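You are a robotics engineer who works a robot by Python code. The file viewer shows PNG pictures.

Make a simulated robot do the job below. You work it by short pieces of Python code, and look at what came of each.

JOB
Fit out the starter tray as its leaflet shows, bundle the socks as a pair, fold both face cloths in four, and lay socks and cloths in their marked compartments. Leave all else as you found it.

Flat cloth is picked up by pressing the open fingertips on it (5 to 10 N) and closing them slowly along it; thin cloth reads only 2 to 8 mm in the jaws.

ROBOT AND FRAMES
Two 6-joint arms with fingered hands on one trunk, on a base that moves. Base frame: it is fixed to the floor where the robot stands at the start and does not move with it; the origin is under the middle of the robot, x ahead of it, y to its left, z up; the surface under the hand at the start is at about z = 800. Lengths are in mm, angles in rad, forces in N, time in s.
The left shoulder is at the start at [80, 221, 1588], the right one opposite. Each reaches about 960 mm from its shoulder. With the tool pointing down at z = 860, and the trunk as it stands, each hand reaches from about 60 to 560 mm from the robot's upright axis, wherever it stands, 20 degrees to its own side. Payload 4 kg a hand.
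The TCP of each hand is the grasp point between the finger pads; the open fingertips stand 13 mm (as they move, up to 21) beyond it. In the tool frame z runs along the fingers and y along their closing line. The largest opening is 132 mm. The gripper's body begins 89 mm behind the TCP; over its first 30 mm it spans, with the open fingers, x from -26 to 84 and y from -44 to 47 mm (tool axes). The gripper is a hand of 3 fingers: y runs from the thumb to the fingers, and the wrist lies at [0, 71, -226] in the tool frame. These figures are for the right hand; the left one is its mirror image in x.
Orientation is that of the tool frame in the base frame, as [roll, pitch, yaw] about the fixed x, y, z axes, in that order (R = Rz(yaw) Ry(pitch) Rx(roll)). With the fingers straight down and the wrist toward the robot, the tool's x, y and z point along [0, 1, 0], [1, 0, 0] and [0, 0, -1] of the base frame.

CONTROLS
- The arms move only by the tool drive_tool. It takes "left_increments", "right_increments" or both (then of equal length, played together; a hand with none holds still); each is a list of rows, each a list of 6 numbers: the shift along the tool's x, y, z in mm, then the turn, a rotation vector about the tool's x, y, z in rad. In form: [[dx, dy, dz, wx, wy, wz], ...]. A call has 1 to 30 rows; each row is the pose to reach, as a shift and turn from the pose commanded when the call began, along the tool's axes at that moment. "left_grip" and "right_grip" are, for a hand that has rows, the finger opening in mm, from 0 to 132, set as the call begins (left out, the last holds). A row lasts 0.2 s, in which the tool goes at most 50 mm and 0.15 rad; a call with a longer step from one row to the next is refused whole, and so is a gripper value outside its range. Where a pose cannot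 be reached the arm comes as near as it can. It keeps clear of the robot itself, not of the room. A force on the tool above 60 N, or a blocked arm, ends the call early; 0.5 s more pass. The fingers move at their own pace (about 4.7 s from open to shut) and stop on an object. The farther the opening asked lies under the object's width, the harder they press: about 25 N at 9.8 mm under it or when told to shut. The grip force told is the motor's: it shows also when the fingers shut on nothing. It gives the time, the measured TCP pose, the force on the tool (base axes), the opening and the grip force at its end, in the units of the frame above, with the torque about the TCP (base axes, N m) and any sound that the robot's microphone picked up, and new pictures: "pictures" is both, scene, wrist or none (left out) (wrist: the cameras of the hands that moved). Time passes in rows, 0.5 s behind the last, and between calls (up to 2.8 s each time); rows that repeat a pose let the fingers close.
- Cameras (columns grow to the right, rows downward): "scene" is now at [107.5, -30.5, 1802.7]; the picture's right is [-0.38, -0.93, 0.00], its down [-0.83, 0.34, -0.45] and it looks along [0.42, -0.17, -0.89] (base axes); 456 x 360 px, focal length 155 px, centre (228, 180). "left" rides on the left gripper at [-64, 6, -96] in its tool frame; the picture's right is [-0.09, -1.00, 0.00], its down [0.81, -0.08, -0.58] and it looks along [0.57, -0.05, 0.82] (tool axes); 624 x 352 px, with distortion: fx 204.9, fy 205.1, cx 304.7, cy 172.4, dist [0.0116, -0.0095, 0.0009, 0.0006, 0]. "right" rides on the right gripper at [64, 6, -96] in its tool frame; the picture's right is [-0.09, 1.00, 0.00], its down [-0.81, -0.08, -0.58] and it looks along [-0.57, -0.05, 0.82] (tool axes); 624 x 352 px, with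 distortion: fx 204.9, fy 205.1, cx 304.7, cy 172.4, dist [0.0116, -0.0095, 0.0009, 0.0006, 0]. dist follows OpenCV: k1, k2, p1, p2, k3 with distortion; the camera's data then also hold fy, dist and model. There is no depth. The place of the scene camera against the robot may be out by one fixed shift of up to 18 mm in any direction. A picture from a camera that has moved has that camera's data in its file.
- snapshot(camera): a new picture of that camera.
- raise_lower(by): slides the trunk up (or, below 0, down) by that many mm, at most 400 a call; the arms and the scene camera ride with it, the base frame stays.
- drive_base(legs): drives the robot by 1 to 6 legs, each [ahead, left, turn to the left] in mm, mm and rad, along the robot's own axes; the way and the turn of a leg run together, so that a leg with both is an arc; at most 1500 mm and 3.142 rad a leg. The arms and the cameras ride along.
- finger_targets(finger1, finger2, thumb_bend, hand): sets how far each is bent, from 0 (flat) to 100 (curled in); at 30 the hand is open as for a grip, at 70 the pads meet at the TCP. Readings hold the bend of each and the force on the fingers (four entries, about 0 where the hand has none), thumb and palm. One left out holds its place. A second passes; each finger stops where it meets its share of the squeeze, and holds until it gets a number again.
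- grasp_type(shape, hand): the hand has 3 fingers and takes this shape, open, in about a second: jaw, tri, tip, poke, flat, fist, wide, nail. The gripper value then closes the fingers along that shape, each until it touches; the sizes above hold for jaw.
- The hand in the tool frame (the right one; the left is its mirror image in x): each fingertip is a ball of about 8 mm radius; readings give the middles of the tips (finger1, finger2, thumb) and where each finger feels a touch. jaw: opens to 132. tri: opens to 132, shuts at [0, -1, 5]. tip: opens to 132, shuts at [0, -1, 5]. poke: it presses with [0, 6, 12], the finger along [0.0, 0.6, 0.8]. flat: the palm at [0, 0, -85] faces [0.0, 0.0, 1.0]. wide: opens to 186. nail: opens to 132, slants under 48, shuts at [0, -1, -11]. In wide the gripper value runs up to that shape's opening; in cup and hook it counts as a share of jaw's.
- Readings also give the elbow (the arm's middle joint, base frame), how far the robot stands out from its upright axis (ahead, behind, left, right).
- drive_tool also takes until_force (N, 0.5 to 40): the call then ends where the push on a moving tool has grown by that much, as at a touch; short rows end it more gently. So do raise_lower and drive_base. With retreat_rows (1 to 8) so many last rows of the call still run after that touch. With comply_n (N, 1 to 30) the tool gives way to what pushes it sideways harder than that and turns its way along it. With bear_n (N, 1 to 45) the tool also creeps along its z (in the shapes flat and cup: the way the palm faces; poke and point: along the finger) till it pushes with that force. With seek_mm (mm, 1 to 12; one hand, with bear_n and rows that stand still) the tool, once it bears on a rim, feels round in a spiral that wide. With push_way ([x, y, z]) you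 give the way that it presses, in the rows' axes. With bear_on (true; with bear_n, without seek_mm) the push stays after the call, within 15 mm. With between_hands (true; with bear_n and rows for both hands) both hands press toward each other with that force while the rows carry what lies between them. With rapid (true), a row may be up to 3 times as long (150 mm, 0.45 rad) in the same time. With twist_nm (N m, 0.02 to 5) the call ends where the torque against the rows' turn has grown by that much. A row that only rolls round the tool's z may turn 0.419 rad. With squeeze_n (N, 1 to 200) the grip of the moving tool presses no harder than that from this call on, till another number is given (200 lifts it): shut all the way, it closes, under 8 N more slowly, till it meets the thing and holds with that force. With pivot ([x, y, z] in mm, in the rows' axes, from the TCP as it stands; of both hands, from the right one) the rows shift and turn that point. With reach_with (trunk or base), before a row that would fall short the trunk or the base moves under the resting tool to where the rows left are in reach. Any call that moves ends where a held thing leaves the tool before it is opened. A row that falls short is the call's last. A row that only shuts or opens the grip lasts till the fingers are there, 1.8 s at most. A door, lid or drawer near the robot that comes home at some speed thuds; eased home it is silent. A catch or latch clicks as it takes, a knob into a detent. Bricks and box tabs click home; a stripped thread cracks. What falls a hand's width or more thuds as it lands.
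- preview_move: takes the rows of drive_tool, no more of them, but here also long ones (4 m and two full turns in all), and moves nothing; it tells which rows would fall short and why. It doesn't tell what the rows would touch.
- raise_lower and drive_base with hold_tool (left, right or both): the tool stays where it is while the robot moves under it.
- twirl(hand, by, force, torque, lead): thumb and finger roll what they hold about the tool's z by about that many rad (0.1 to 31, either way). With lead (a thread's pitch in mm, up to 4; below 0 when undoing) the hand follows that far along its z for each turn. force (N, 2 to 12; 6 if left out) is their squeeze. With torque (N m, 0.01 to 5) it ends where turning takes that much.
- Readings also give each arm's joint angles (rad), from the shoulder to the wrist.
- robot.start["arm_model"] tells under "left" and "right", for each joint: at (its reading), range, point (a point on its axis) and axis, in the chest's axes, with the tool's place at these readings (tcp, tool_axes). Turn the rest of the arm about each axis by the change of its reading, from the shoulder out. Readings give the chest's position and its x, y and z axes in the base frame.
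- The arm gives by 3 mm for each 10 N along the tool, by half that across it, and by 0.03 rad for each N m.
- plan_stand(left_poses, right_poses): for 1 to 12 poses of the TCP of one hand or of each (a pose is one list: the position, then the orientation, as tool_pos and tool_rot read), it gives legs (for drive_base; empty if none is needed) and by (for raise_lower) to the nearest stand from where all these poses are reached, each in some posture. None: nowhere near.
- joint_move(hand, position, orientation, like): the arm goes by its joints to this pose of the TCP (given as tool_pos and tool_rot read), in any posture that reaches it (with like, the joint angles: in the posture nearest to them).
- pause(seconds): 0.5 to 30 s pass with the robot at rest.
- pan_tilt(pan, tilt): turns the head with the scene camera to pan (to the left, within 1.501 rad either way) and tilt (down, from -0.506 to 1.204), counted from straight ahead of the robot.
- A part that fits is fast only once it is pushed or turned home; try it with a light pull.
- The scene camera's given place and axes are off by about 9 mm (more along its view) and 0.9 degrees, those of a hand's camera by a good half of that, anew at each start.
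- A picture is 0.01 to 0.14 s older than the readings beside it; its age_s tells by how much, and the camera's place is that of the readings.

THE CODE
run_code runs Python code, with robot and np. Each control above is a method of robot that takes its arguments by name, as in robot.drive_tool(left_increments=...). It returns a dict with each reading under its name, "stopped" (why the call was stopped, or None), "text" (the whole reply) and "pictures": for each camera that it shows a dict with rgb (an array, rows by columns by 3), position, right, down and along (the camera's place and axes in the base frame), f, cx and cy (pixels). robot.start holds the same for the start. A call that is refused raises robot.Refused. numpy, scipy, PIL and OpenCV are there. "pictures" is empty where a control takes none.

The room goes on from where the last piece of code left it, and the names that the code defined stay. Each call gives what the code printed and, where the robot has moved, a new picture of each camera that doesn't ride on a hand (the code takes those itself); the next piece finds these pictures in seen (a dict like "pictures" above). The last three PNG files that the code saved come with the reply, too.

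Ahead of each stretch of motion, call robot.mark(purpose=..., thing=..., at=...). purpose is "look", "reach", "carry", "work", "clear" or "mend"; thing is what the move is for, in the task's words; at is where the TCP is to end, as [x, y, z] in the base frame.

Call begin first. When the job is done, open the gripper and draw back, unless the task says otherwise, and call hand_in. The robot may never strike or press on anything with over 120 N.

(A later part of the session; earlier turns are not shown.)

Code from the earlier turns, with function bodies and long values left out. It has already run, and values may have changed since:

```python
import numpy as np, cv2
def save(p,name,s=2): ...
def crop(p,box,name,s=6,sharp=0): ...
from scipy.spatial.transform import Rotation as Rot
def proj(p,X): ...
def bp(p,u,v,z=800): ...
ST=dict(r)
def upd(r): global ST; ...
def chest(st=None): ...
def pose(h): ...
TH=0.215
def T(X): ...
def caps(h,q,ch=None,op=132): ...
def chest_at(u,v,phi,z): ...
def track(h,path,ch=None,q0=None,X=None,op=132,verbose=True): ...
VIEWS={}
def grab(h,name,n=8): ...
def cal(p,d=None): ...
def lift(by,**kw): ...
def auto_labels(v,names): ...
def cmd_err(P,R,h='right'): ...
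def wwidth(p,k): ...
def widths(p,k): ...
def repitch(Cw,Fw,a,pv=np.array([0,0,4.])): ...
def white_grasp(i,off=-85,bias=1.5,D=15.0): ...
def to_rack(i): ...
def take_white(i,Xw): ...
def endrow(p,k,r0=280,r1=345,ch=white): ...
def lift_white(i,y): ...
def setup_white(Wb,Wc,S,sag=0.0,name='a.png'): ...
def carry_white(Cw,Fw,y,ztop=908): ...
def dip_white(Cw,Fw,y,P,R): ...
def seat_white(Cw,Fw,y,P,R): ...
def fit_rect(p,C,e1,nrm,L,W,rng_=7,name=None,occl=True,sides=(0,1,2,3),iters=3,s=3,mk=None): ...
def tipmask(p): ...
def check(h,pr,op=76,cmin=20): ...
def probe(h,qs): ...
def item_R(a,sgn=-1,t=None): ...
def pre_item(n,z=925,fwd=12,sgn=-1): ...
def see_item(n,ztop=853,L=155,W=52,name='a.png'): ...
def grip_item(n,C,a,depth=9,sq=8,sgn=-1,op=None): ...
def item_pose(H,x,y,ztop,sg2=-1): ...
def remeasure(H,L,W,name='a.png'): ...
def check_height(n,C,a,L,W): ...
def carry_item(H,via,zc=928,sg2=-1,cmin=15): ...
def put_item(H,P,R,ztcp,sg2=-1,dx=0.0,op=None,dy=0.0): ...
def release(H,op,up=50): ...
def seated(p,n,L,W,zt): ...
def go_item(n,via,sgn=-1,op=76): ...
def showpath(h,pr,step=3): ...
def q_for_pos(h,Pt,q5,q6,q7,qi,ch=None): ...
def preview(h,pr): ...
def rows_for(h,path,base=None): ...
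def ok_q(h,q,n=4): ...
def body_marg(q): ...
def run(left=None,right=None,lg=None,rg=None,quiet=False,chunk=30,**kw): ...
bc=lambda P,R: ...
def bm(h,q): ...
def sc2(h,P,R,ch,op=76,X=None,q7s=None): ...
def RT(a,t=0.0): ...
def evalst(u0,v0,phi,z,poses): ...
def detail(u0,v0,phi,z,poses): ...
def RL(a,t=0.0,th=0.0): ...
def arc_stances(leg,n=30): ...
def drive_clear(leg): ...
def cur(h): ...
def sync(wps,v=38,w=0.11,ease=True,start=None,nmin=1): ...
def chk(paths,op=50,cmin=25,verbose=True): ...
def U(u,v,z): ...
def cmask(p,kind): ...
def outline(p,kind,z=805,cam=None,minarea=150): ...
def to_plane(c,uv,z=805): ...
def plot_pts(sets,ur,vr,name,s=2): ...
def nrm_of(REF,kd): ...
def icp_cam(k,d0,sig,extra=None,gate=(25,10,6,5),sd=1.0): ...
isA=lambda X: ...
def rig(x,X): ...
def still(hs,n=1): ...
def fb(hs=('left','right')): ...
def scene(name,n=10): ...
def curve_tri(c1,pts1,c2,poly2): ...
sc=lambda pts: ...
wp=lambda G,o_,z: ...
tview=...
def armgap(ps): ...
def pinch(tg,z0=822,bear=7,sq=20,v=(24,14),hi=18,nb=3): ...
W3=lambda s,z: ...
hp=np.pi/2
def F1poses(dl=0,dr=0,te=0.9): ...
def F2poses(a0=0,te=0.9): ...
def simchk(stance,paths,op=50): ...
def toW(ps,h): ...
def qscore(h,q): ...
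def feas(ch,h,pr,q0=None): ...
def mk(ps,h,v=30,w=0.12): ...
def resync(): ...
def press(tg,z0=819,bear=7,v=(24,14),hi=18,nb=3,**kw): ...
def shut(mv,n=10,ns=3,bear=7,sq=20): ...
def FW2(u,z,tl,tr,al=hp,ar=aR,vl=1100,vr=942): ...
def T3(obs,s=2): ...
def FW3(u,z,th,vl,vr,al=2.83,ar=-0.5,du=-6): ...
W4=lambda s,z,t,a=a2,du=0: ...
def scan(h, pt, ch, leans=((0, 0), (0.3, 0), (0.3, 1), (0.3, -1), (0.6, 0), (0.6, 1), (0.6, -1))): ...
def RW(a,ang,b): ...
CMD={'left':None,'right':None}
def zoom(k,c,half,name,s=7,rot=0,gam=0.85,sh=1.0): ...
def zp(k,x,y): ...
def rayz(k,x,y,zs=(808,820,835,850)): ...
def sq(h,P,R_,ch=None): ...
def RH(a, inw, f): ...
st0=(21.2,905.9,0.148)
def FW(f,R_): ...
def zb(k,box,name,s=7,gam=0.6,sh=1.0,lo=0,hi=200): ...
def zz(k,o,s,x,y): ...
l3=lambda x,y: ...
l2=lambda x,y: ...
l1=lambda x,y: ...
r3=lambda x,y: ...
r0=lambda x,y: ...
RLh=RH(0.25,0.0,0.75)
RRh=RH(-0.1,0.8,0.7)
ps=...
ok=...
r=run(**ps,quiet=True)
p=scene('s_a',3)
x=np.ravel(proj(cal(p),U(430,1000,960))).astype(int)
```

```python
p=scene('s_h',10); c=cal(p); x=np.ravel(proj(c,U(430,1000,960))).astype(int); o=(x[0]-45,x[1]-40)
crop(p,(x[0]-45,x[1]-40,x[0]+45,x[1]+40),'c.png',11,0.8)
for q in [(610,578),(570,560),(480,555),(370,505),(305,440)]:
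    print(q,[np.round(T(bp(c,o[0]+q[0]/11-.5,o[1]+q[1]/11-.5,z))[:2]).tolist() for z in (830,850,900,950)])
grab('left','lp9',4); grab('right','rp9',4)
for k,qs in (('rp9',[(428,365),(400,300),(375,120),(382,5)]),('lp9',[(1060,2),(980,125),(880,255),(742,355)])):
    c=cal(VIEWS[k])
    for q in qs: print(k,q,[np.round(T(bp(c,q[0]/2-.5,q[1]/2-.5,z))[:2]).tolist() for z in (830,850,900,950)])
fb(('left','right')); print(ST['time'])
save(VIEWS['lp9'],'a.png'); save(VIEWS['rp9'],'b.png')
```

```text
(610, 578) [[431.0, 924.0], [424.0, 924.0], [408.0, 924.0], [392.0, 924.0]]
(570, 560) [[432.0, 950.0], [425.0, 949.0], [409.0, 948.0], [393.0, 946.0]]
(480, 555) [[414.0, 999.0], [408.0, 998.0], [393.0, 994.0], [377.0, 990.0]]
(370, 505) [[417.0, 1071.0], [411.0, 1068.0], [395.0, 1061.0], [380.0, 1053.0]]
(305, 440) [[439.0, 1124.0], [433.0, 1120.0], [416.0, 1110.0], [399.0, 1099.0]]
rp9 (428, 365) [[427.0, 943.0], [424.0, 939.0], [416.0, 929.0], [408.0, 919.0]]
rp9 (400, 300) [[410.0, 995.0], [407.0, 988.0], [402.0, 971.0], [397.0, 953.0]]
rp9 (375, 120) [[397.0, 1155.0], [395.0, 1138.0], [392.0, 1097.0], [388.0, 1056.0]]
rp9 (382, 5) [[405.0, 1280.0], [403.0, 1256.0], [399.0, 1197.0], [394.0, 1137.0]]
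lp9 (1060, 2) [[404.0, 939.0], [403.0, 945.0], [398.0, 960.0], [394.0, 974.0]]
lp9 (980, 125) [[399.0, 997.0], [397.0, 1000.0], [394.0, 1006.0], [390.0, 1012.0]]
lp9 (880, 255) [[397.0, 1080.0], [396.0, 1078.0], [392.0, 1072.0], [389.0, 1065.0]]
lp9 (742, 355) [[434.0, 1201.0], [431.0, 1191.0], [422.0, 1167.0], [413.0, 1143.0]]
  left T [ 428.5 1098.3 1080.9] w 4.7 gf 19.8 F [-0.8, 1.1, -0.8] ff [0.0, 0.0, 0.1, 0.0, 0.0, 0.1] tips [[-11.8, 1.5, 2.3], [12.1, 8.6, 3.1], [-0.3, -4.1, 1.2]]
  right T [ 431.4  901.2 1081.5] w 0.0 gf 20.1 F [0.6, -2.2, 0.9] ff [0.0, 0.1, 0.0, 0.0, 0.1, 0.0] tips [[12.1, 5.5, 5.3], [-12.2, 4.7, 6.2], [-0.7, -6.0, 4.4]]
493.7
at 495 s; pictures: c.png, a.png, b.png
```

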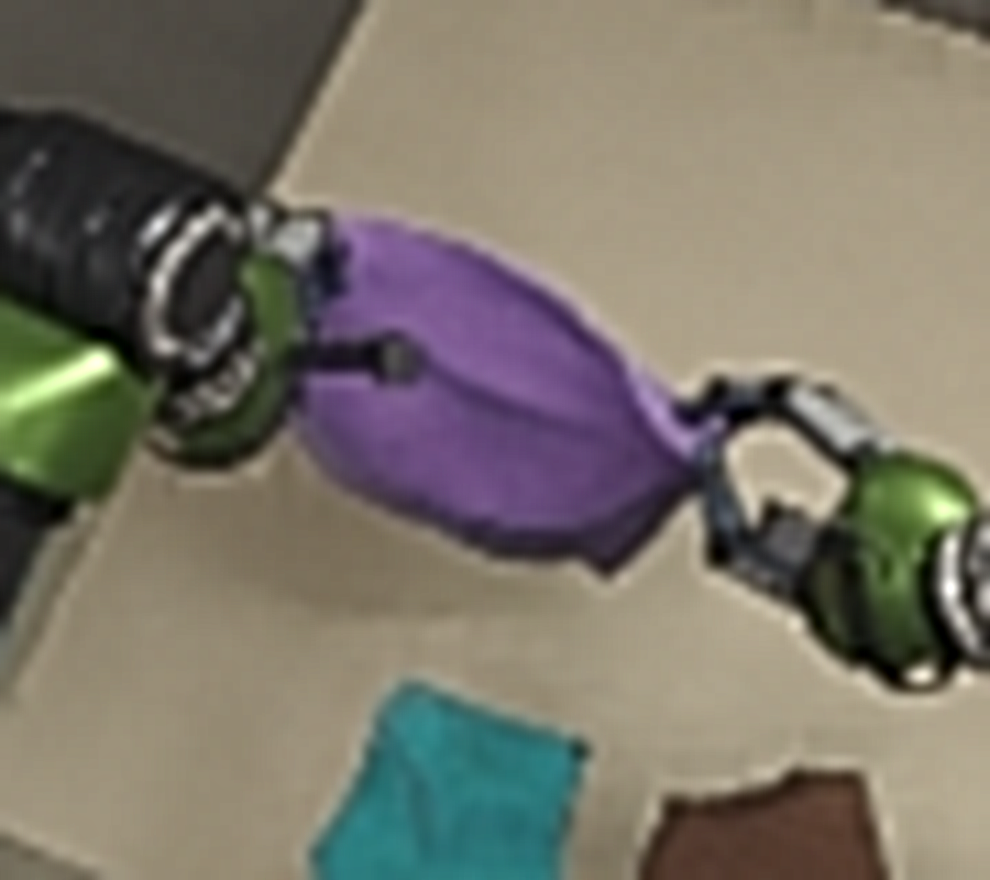

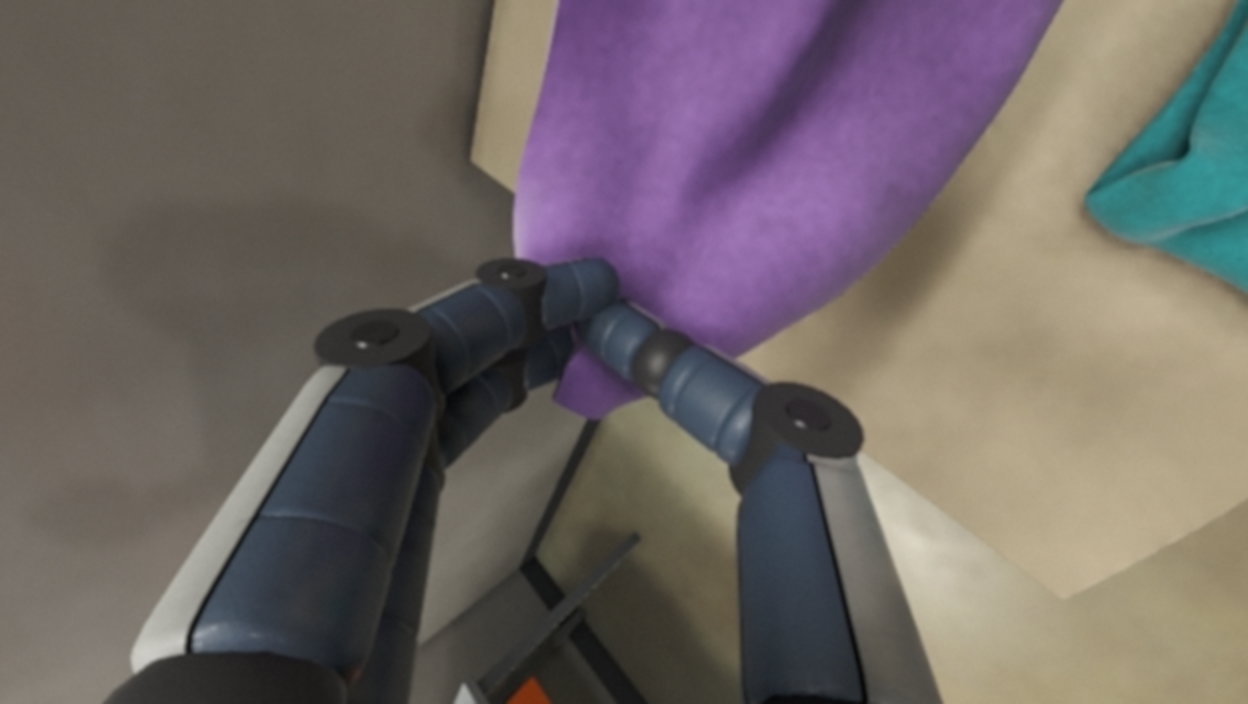

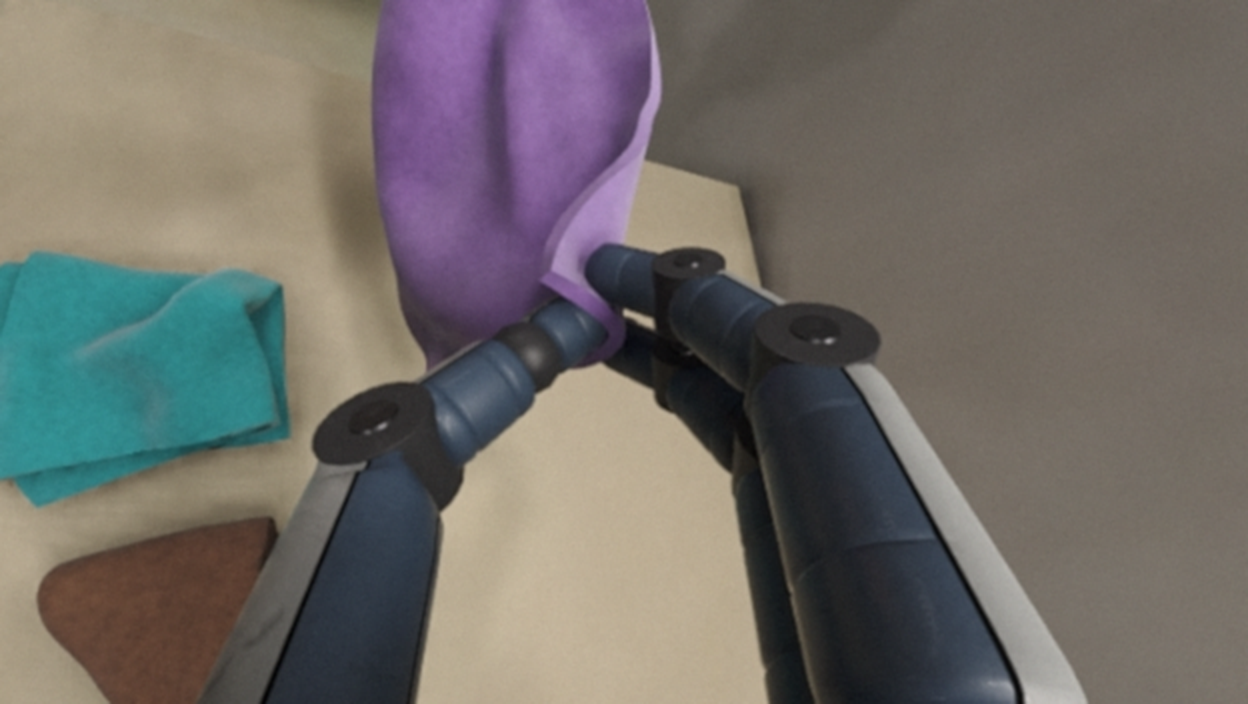

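```python
wp=[(436,1048),(495,1008),(575,958),(645,903)]
ps=sync({'left':[(U(u-d,1101,z-e),RH(0.2,0,0.72-0.05*i)) for i,((u,z),d,e) in enumerate(zip(wp,(0,3,6,8),(11,11,9,7)))],
         'right':[(U(u,896,z),RH(-0.1,0.8,0.66-0.06*i)) for i,(u,z) in enumerate(wp)]},v=[14,20,22,20],w=0.1)
assert chk(ps,op=10)
robot.mark(purpose='work',thing='purple face cloth (lay its lower half flat)',at=list(U(645,896,903)))
r=run(**ps,quiet=True); fb(('left','right')); print(r['stopped'],r['time'])
grab('left','lp10',2); grab('right','rp10',2)
save(VIEWS['lp10'],'a.png'); save(VIEWS['rp10'],'b.png')
p=scene('s_a',6)
tview(['s_a'],(330,720),(820,1230),'c.png',s=2.5,z=808)
```

```text
left 17 rows {'clear': 662.71, 'marg': 0.16, 'jump': 0.14} end q [-0.18  0.42  0.    0.88  0.13 -1.42  0.17]
   body 0.55 q6min -1.84 q4min 0.88
right 17 rows {'clear': 329.79, 'marg': 0.19, 'jump': 0.23} end q [ 0.08  0.59  0.    0.4   0.67 -1.43 -0.57]
   body 0.5 q6min -1.82 q4min 0.4
  left T [ 635.9 1101.8  894.1] w 4.3 gf 20.0 F [-1.5, 0.4, -0.9] ff [0.0, 0.0, 0.0, 0.1, 0.0, 0.0] tips [[-11.8, 1.5, 2.3], [12.1, 8.6, 3.1], [-0.3, -4.1, 1.2]]
  right T [646.3 895.7 902.4] w 0.0 gf 20.7 F [-0.5, -2.5, 0.6] ff [0.1, 0.0, 0.0, 0.0, 0.1, 0.0] tips [[12.1, 5.5, 5.3], [-12.2, 4.7, 6.2], [-0.2, -5.6, 3.7]]
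None 499.9
at 500 s; pictures: scene, a.png, b.png, c.png
```

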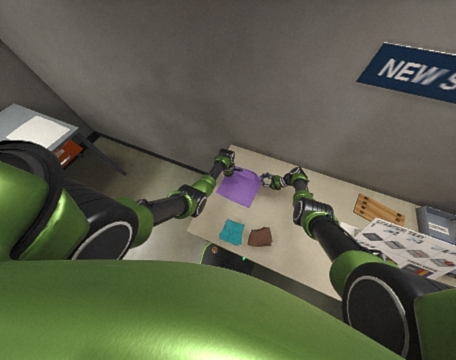

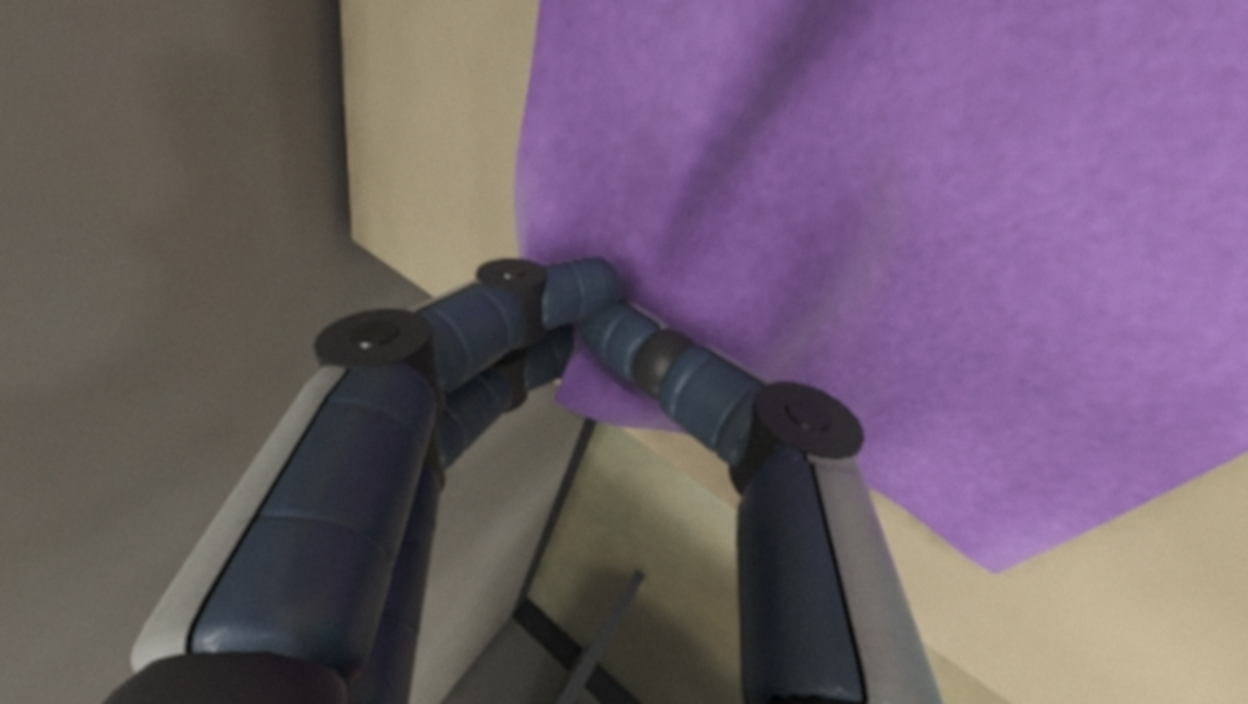

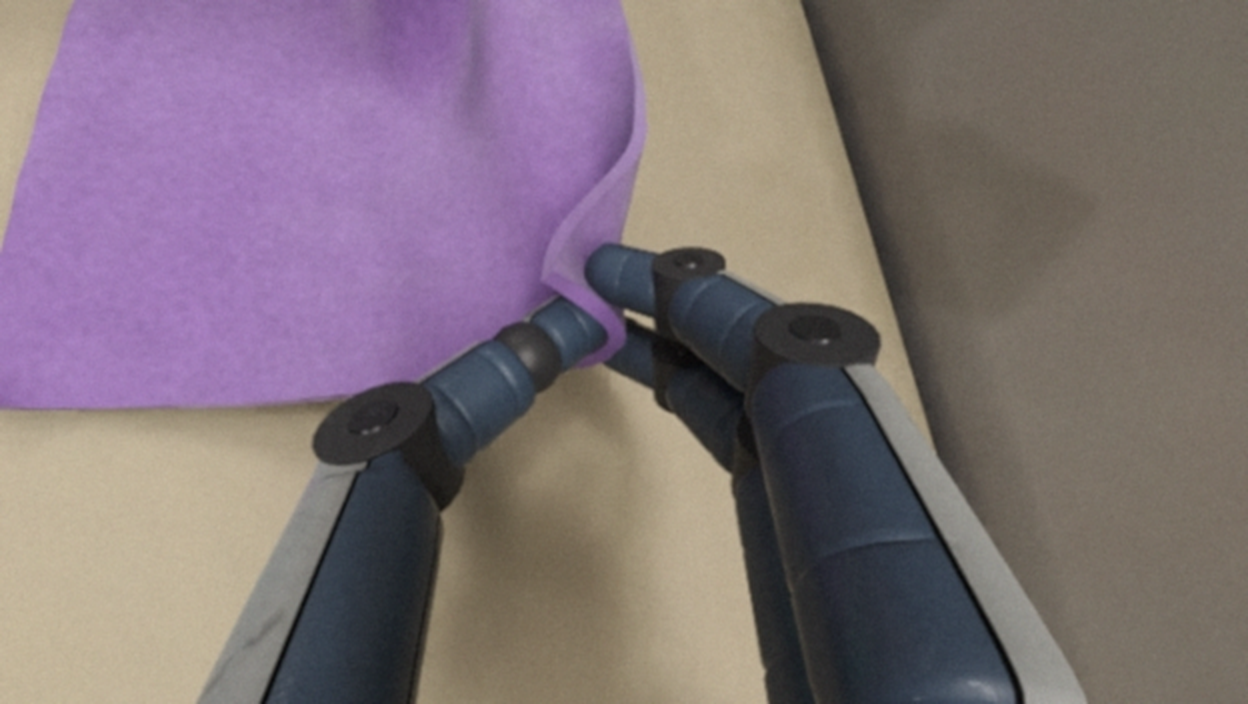

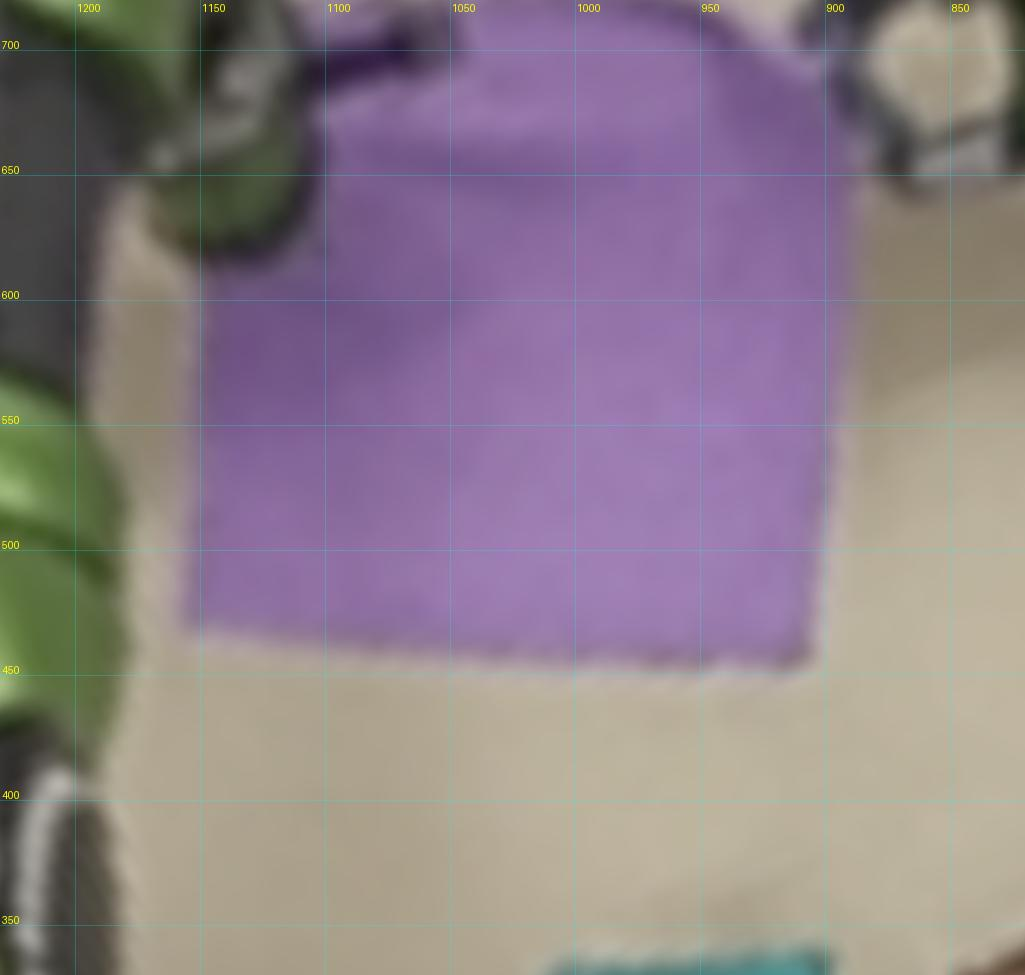

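```python
c=cal(VIEWS['lp10']); print('left corner by hand cam',T(bp(c,996/2-.5,573/2-.5,806)).round())
RLe=RH(-0.03,0.0,0.8); RRe=RH(-0.1,0.85,0.8)
ps=sync({'left':[(U(610,1107,913),RH(0.15,0,0.62)),(U(562,1114,903),RH(0.1,0,0.7)),(U(522,1121,864),RH(0.03,0,0.77)),(U(500,1125,835),RLe)],
         'right':[(U(602,902,922),RH(-0.1,0.8,0.56)),(U(550,910,912),RH(-0.1,0.82,0.66)),(U(505,917,869),RH(-0.1,0.85,0.75)),(U(477,921,836),RRe)]},v=[16,18,16,11],w=0.1)
assert chk(ps,op=30)
for h in ps:
    w=track(h,ps[h],verbose=False); print(h,[round(min(a[2],b[2])-r_) for a,b,r_ in caps(h,w['q'],chest(),30)])
robot.mark(purpose='work',thing='purple face cloth (first fold)',at=list(U(477,921,836)))
r=run(**ps,quiet=True); fb(('left','right')); print(r['stopped'],r['time'])
grab('left','lp11',2); grab('right','rp11',2)
save(VIEWS['lp11'],'a.png'); save(VIEWS['rp11'],'b.png')
p=scene('s_a',6)
tview(['s_a'],(400,660),(850,1200),'c.png',s=3,z=812)
```

```text
left corner by hand cam [ 469. 1160.  806.]
left 15 rows {'clear': 665.15, 'marg': 0.51, 'jump': 0.1} end q [-0.18 -0.06  0.    1.27 -0.03 -1.11  0.02]
   body 0.77 q6min -1.49 q4min 0.95
right 15 rows {'clear': 333.18, 'marg': 0.44, 'jump': 0.2} end q [-0.03 -0.03  0.    1.04  0.76 -1.15 -0.73]
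   body 0.79 q6min -1.57 q4min 0.63
left [1141, 1067, 1052, 1010, 988, 931, 874, 884, 831, 803]
right [1142, 1052, 1026, 953, 931, 890, 846, 900, 831, 805]
  left T [ 499.3 1125.7  833.1] w 4.3 gf 19.6 F [-0.9, 0.7, -1.1] ff [0.0, 0.0, 0.0, 0.0, 0.0, 0.1] tips [[-11.8, 1.5, 2.3], [12.1, 8.6, 3.1], [-0.2, -3.8, 0.3]]
  right T [476.8 921.  835.7] w 0.0 gf 20.0 F [0.9, -3.2, 1.2] ff [0.2, 0.0, 0.0, 0.1, 0.1, 0.0] tips [[11.4, 5.9, 5.2], [-12.2, 4.7, 6.2], [-0.2, -5.6, 3.7]]
None 504.1
at 504 s; pictures: scene, a.png, b.png, c.png
```

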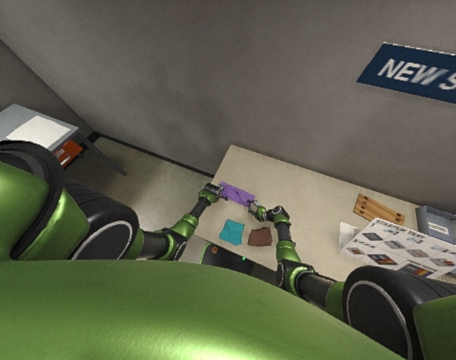

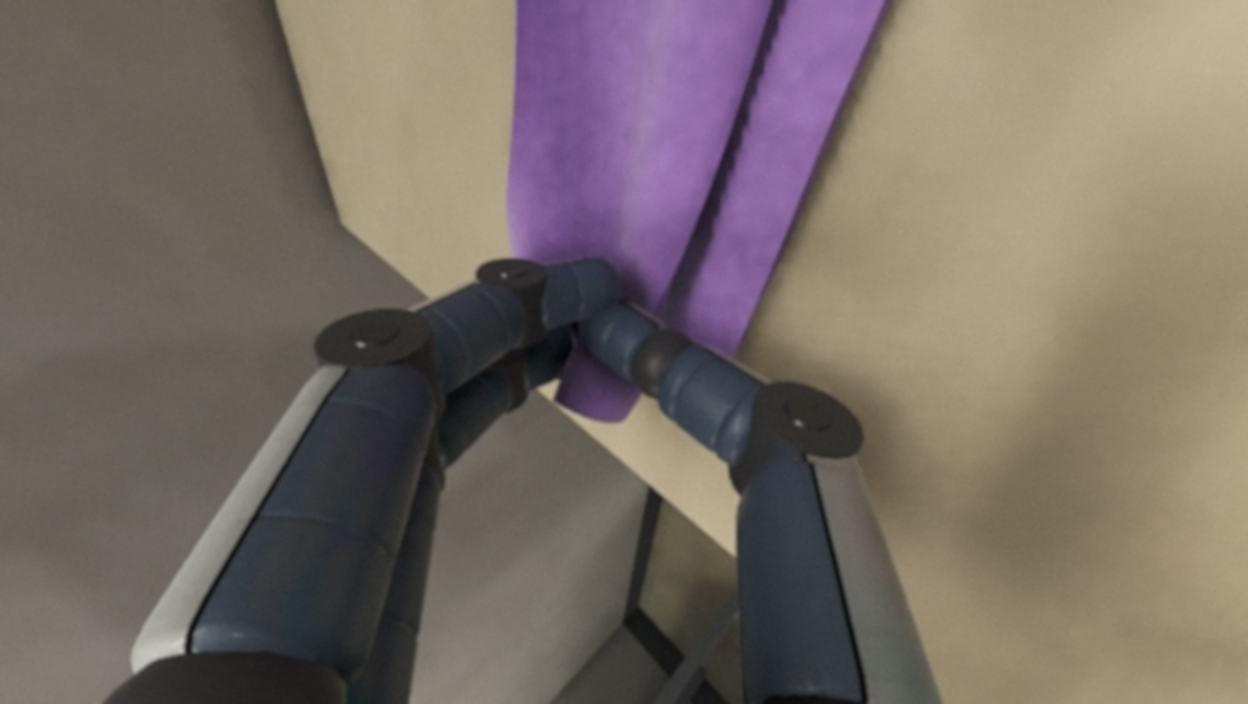

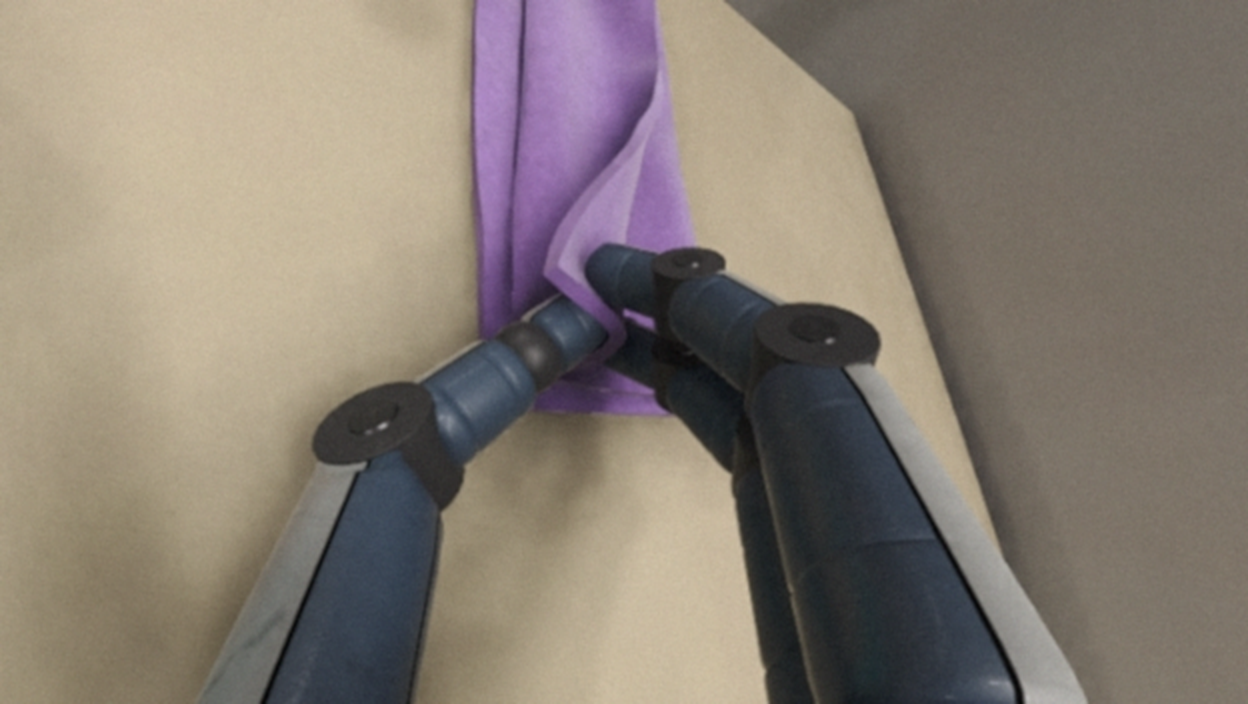

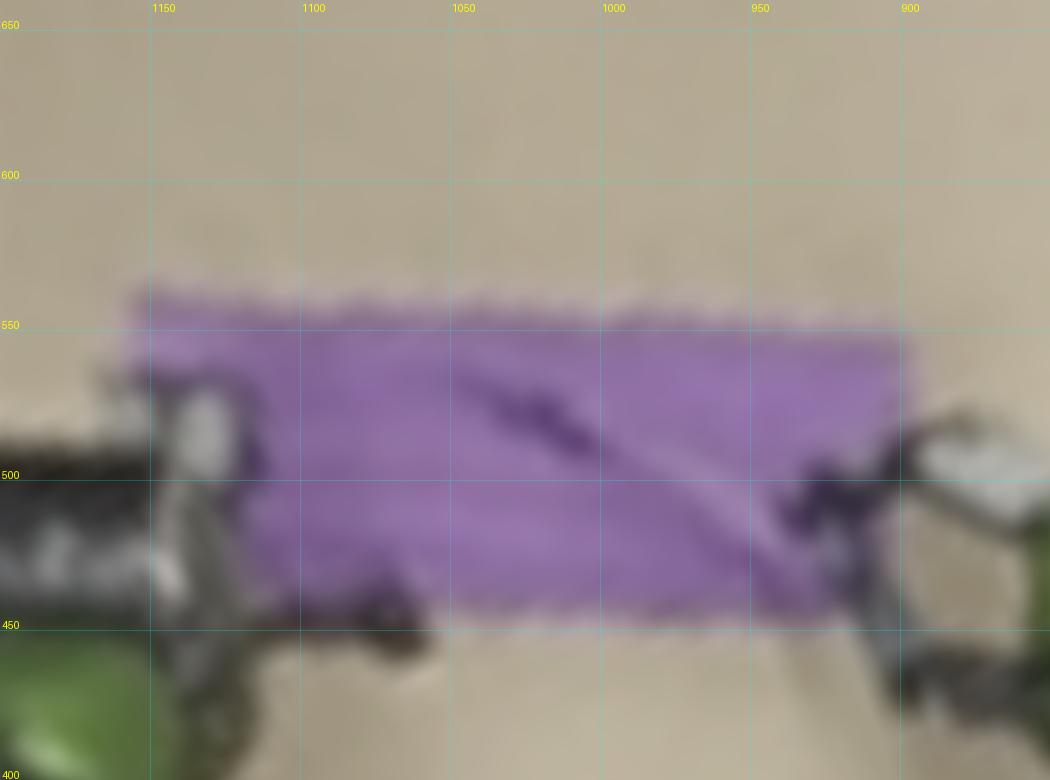

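```python
def RS(hd,p,r,side=1):
    z=np.array([np.cos(hd)*np.cos(p),np.sin(hd)*np.cos(p),-np.sin(p)]); y0=side*np.array([np.sin(hd),-np.cos(hd),0]); up=np.cross(y0,z)*side
    y=np.cos(r)*y0+np.sin(r)*up; M=np.c_[np.cross(y,z),y,z]; c,s=np.cos(TH),np.sin(TH)
    return np.array([[c,-s,0],[s,c,0],[0,0,1]])@M
print(np.round(Rot.from_matrix(RS(hp,0.4,0).T@RT(0,hp-0.4)).magnitude(),3), np.round(RS(hp,0.4,0.8)[:,1],2))
for z in (1500,1450):
    c_=chest_at(*st0,z); print(z)
    for P in [(662,893,868),(600,902,868),(530,913,862),(476,921,835)]:
        print(P,[[float((sq('right',P,RS(hd,0.55,r),c_) or (-9,))[0]) for r in(0.3,0.7,1.1)] for hd in(1.1,1.35,1.55)],'L',[float((sq('left',(P[0],P[1]+208,P[2]),RH(a,0,f),c_) or (-9,))[0]) for a,f in((0,0.6),(0,0.9),(-0.35,0.9))])
def lowest(h,P,R_,op=24):
    # rough hand points in the tool frame (x,y,z,r)
    y=op/2+8; pts=[(0,-y,4,8),(0,-y-14,-22,11),(0,-y-24,-55,13),(0,-44,-89,8),(12,y,5,8),(-12,y,5,8),(12,y+14,-22,11),(-12,y+14,-22,11),(26,-35,-100,8),(-26,-35,-100,8)]
    return round(min((P+R_@np.array(p[:3]))[2]-p[3] for p in pts))
for r_ in(0.7,1.1): print(r_,[lowest('right',U(476,921,835),RS(1.45,p,r_)) for p in(0.4,0.55,0.7)])
print(lowest('left',U(500,1127,833),RH(-0.3,0,0.85)),lowest('right',*pose('right'),0))
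```

```text
0.0 [0.62 0.42 0.66]
1500
(662, 893, 868) [[1.0, 1.7, 2.2], [-9.0, -9.0, 1.4], [-9.0, -9.0, -9.0]] L [2.3, 2.8, 2.8]
(600, 902, 868) [[2.2, 2.6, 2.9], [1.4, 2.0, 2.5], [-9.0, 1.2, 2.0]] L [3.1, 3.5, 3.4]
(530, 913, 862) [[2.9, 3.2, 3.5], [1.6, 2.4, 3.2], [0.9, 1.8, 2.8]] L [2.8, 4.0, 4.0]
(476, 921, 835) [[3.1, 3.4, 3.6], [2.0, 2.9, 3.3], [1.2, 2.2, 3.0]] L [3.4, 4.1, 4.1]
1450
(662, 893, 868) [[2.0, 2.4, 2.8], [0.9, 1.6, 2.2], [-9.0, 0.3, 1.6]] L [2.6, 3.3, 3.3]
(600, 902, 868) [[2.0, 2.4, 3.3], [0.8, 1.4, 2.6], [0.3, 1.0, 2.2]] L [1.9, 3.9, 3.9]
(530, 913, 862) [[2.1, 2.5, 3.5], [0.6, 1.3, 2.5], [-0.3, 0.6, 1.9]] L [1.6, 4.5, 4.4]
(476, 921, 835) [[2.7, 3.2, 4.2], [1.1, 1.9, 3.2], [0.1, 1.0, 2.5]] L [2.2, 4.6, 4.6]
0.7 [812, 814, 815]
1.1 [805, 810, 811]
808 820
at 504 s; pictures: none, as the robot has not moved
```

```python
robot.mark(purpose='mend',thing='purple face cloth (first fold doubled back)',at=list(U(664,893,868)))
r=upd(robot.raise_lower(by=-95.0,hold_tool='both')); CMD={'left':None,'right':None}; print(r['stopped'],r['time'],r['chest position']); fb(('left','right'))
ps=sync({'left':[(U(540,1118,880),RH(0,0,0.75)),(U(605,1108,888),RH(0,0,0.7)),(U(668,1102,866),RH(0,0,0.7))],
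         'right':[(U(525,911,886),RS(1.1,0.5,0.75)),(U(598,900,894),RS(1.15,0.52,0.7)),(U(665,893,868),RS(1.2,0.55,0.75))]},v=[18,20,16],w=0.1)
assert chk(ps,op=10)
r=run(**ps,quiet=True); fb(('left','right')); print(r['stopped'],r['time'])
grab('left','lp12',2); grab('right','rp12',2)
save(VIEWS['lp12'],'a.png'); save(VIEWS['rp12'],'b.png')
p=scene('s_a',6)
tview(['s_a'],(400,760),(850,1200),'c.png',s=2.8,z=808)
```

```text
None 506.1 [-169.7, 886.2, 1482.4]
  left T [ 499.3 1125.7  834.1] w 4.3 gf 19.6 F [-1.0, 0.5, -0.3] ff [0.0, 0.0, 0.1, 0.1, 0.0, 0.0] tips [[-11.8, 1.5, 2.3], [12.1, 8.6, 3.1], [-0.2, -3.8, 0.3]]
  right T [477.3 920.6 836.2] w 0.0 gf 19.9 F [0.5, -2.5, 1.3] ff [0.0, 0.0, 0.0, 0.0, 0.0, 0.0] tips [[11.4, 5.9, 5.2], [-12.2, 4.7, 6.2], [-0.2, -5.6, 3.7]]
left 14 rows {'clear': 665.27, 'marg': 0.37, 'jump': 0.08} end q [-0.21  0.38  0.    1.11 -0.   -1.49  0.06]
   body 0.7 q6min -1.64 q4min 1.11
right 14 rows {'clear': 318.84, 'marg': 0.3, 'jump': 0.13} end q [ 0.1   0.49  0.    0.76  0.62 -1.57 -0.7 ]
   body 0.66 q6min -1.71 q4min 0.76
  left T [ 667.9 1101.3  865.1] w 4.3 gf 20.3 F [-1.3, 1.0, -0.7] ff [0.0, 0.1, 0.0, 0.0, 0.1, 0.0] tips [[-11.8, 1.5, 2.3], [12.1, 8.6, 3.1], [-0.2, -3.8, 0.3]]
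  right T [665.1 893.  867.2] w 0.0 gf 20.0 F [0.2, -2.5, 0.3] ff [0.0, 0.0, 0.0, 0.0, 0.0, 0.0] tips [[11.8, 5.3, 5.4], [-12.2, 4.7, 6.2], [-0.2, -5.6, 3.7]]
None 509.4
at 509 s; pictures: scene, a.png, b.png, c.png
```

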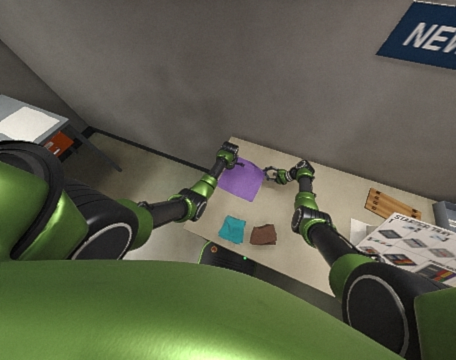

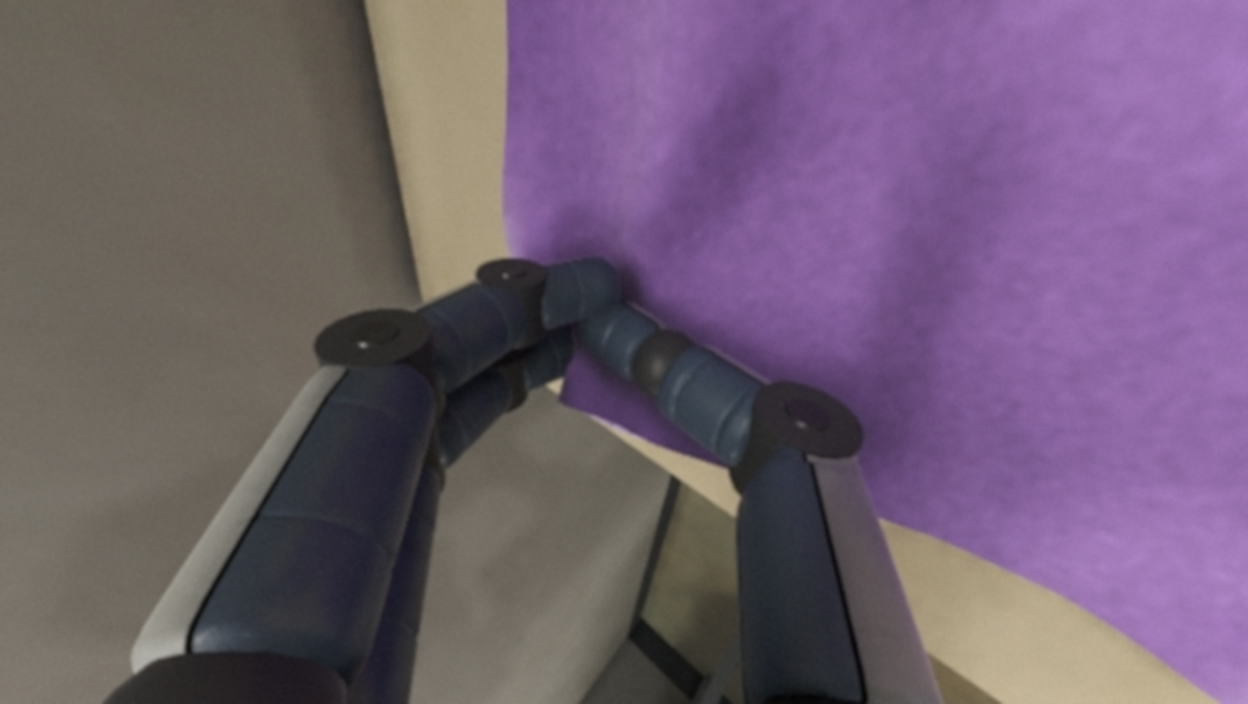

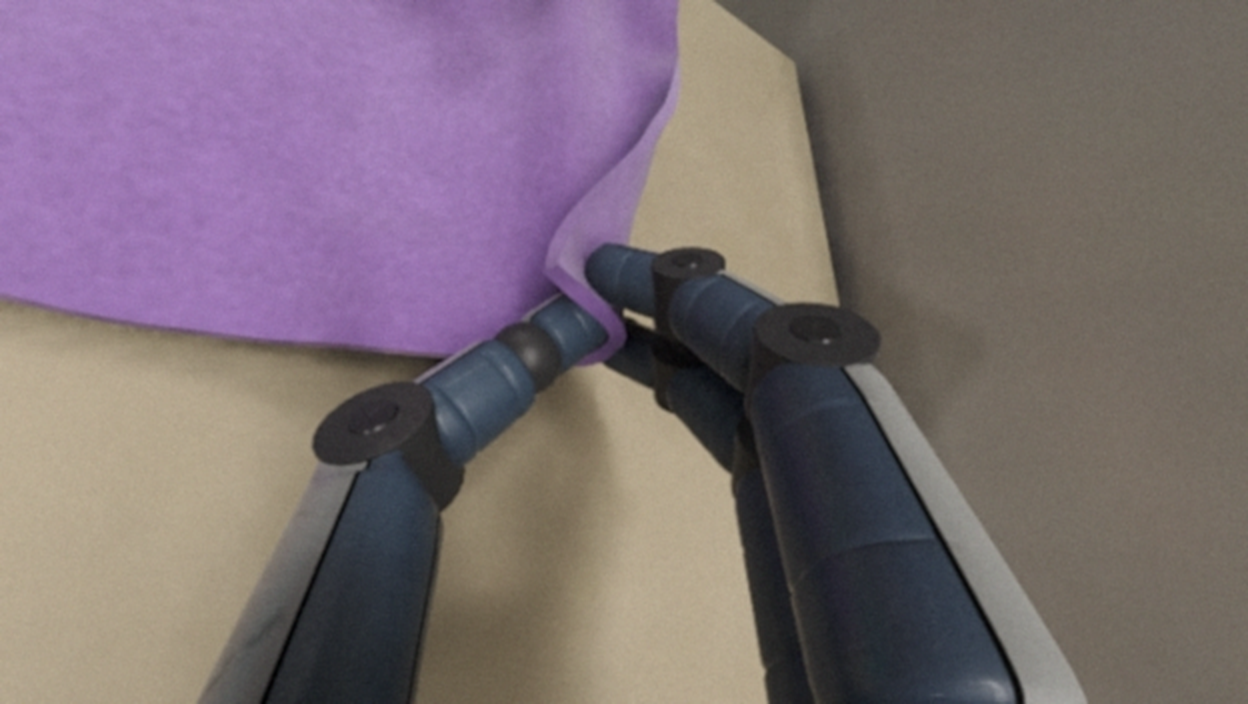

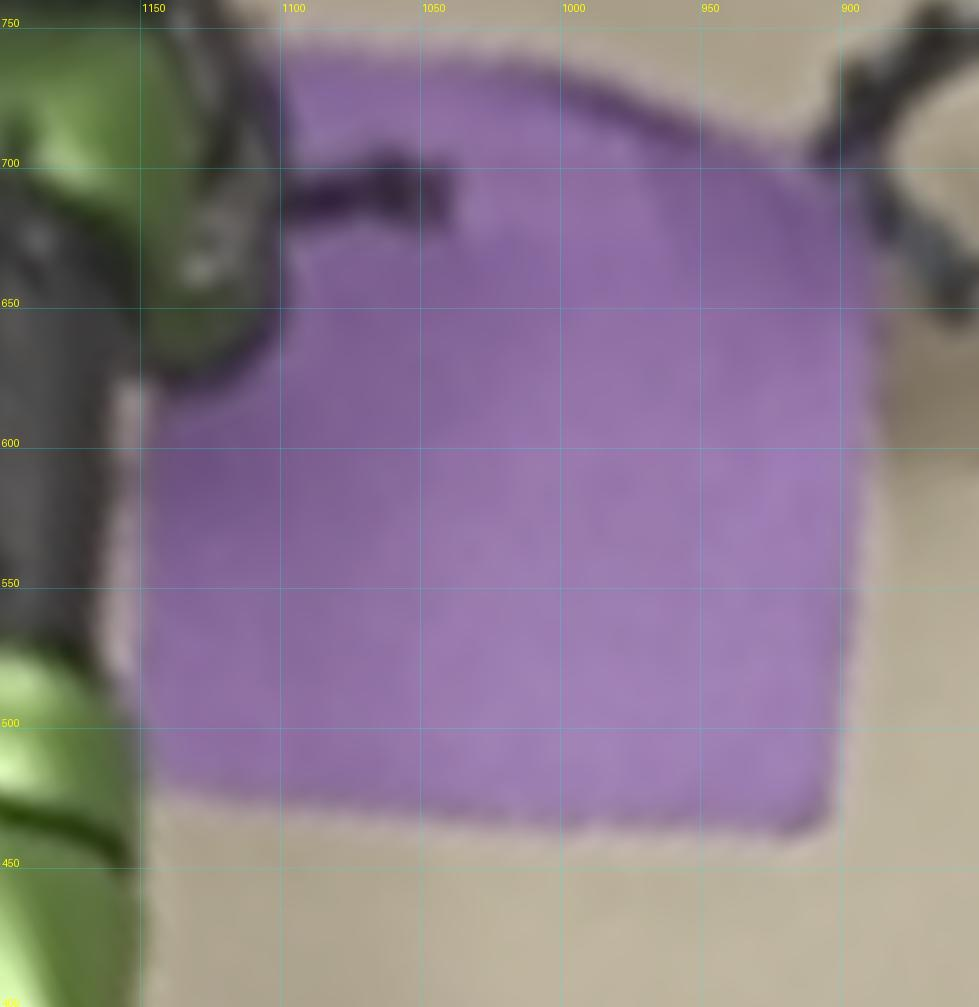

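```python
robot.mark(purpose='work',thing='purple face cloth (first fold)',at=list(U(483,921,835)))
ps=sync({'left':[(U(648,1107,862),RH(-0.1,0,0.9)),(U(608,1114,862),RH(-0.3,0,1.0)),(U(560,1122,862),RH(-0.45,0,1.0))],
         'right':[(U(640,895,864),RS(1.3,0.52,0.95)),(U(592,902,864),RS(1.42,0.5,1.1)),(U(535,911,864),RS(1.5,0.5,1.15))]},v=[9,13,14],w=0.07)
print(np.round([np.linalg.norm(a[0]-b[0]) for a,b in zip(ps['left'],ps['right'])]))
assert chk(ps,op=10)
r=run(**ps,quiet=True); fb(('left','right')); print(r['stopped'],r['time'])
grab('left','lp13',2); grab('right','rp13',2)
save(VIEWS['lp13'],'a.png'); save(VIEWS['rp13'],'b.png')
p=scene('s_a',6)
tview(['s_a'],(400,700),(850,1200),'c.png',s=2.8,z=830)
```

```text
[210. 211. 211. 212. 212. 213. 213. 213. 213. 213. 213. 213. 212.]
left 13 rows {'clear': 666.49, 'marg': 0.54, 'jump': 0.05} end q [-0.27 -0.09  0.    1.57 -0.35 -1.19 -0.1 ]
   body 0.75 q6min -1.47 q4min 1.15
right 13 rows {'clear': 319.01, 'marg': 0.38, 'jump': 0.06} end q [ 0.04  0.14  0.    1.28  0.45 -1.63 -1.14]
   body 0.95 q6min -1.63 q4min 0.78
  left T [ 560.  1122.2  860.7] w 4.3 gf 19.8 F [-0.8, 0.7, -1.1] ff [0.0, 0.0, 0.0, 0.0, 0.0, 0.0] tips [[-11.8, 1.5, 2.3], [12.1, 8.6, 3.1], [-0.2, -3.8, 0.3]]
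  right T [535.4 911.8 862.5] w 0.0 gf 19.6 F [0.4, -2.7, 1.2] ff [0.1, 0.1, 0.0, 0.1, 0.0, 0.0] tips [[11.8, 5.3, 5.4], [-12.2, 4.7, 6.2], [-0.2, -5.6, 3.7]]
None 512.7
at 513 s; pictures: scene, a.png, b.png, c.png
```

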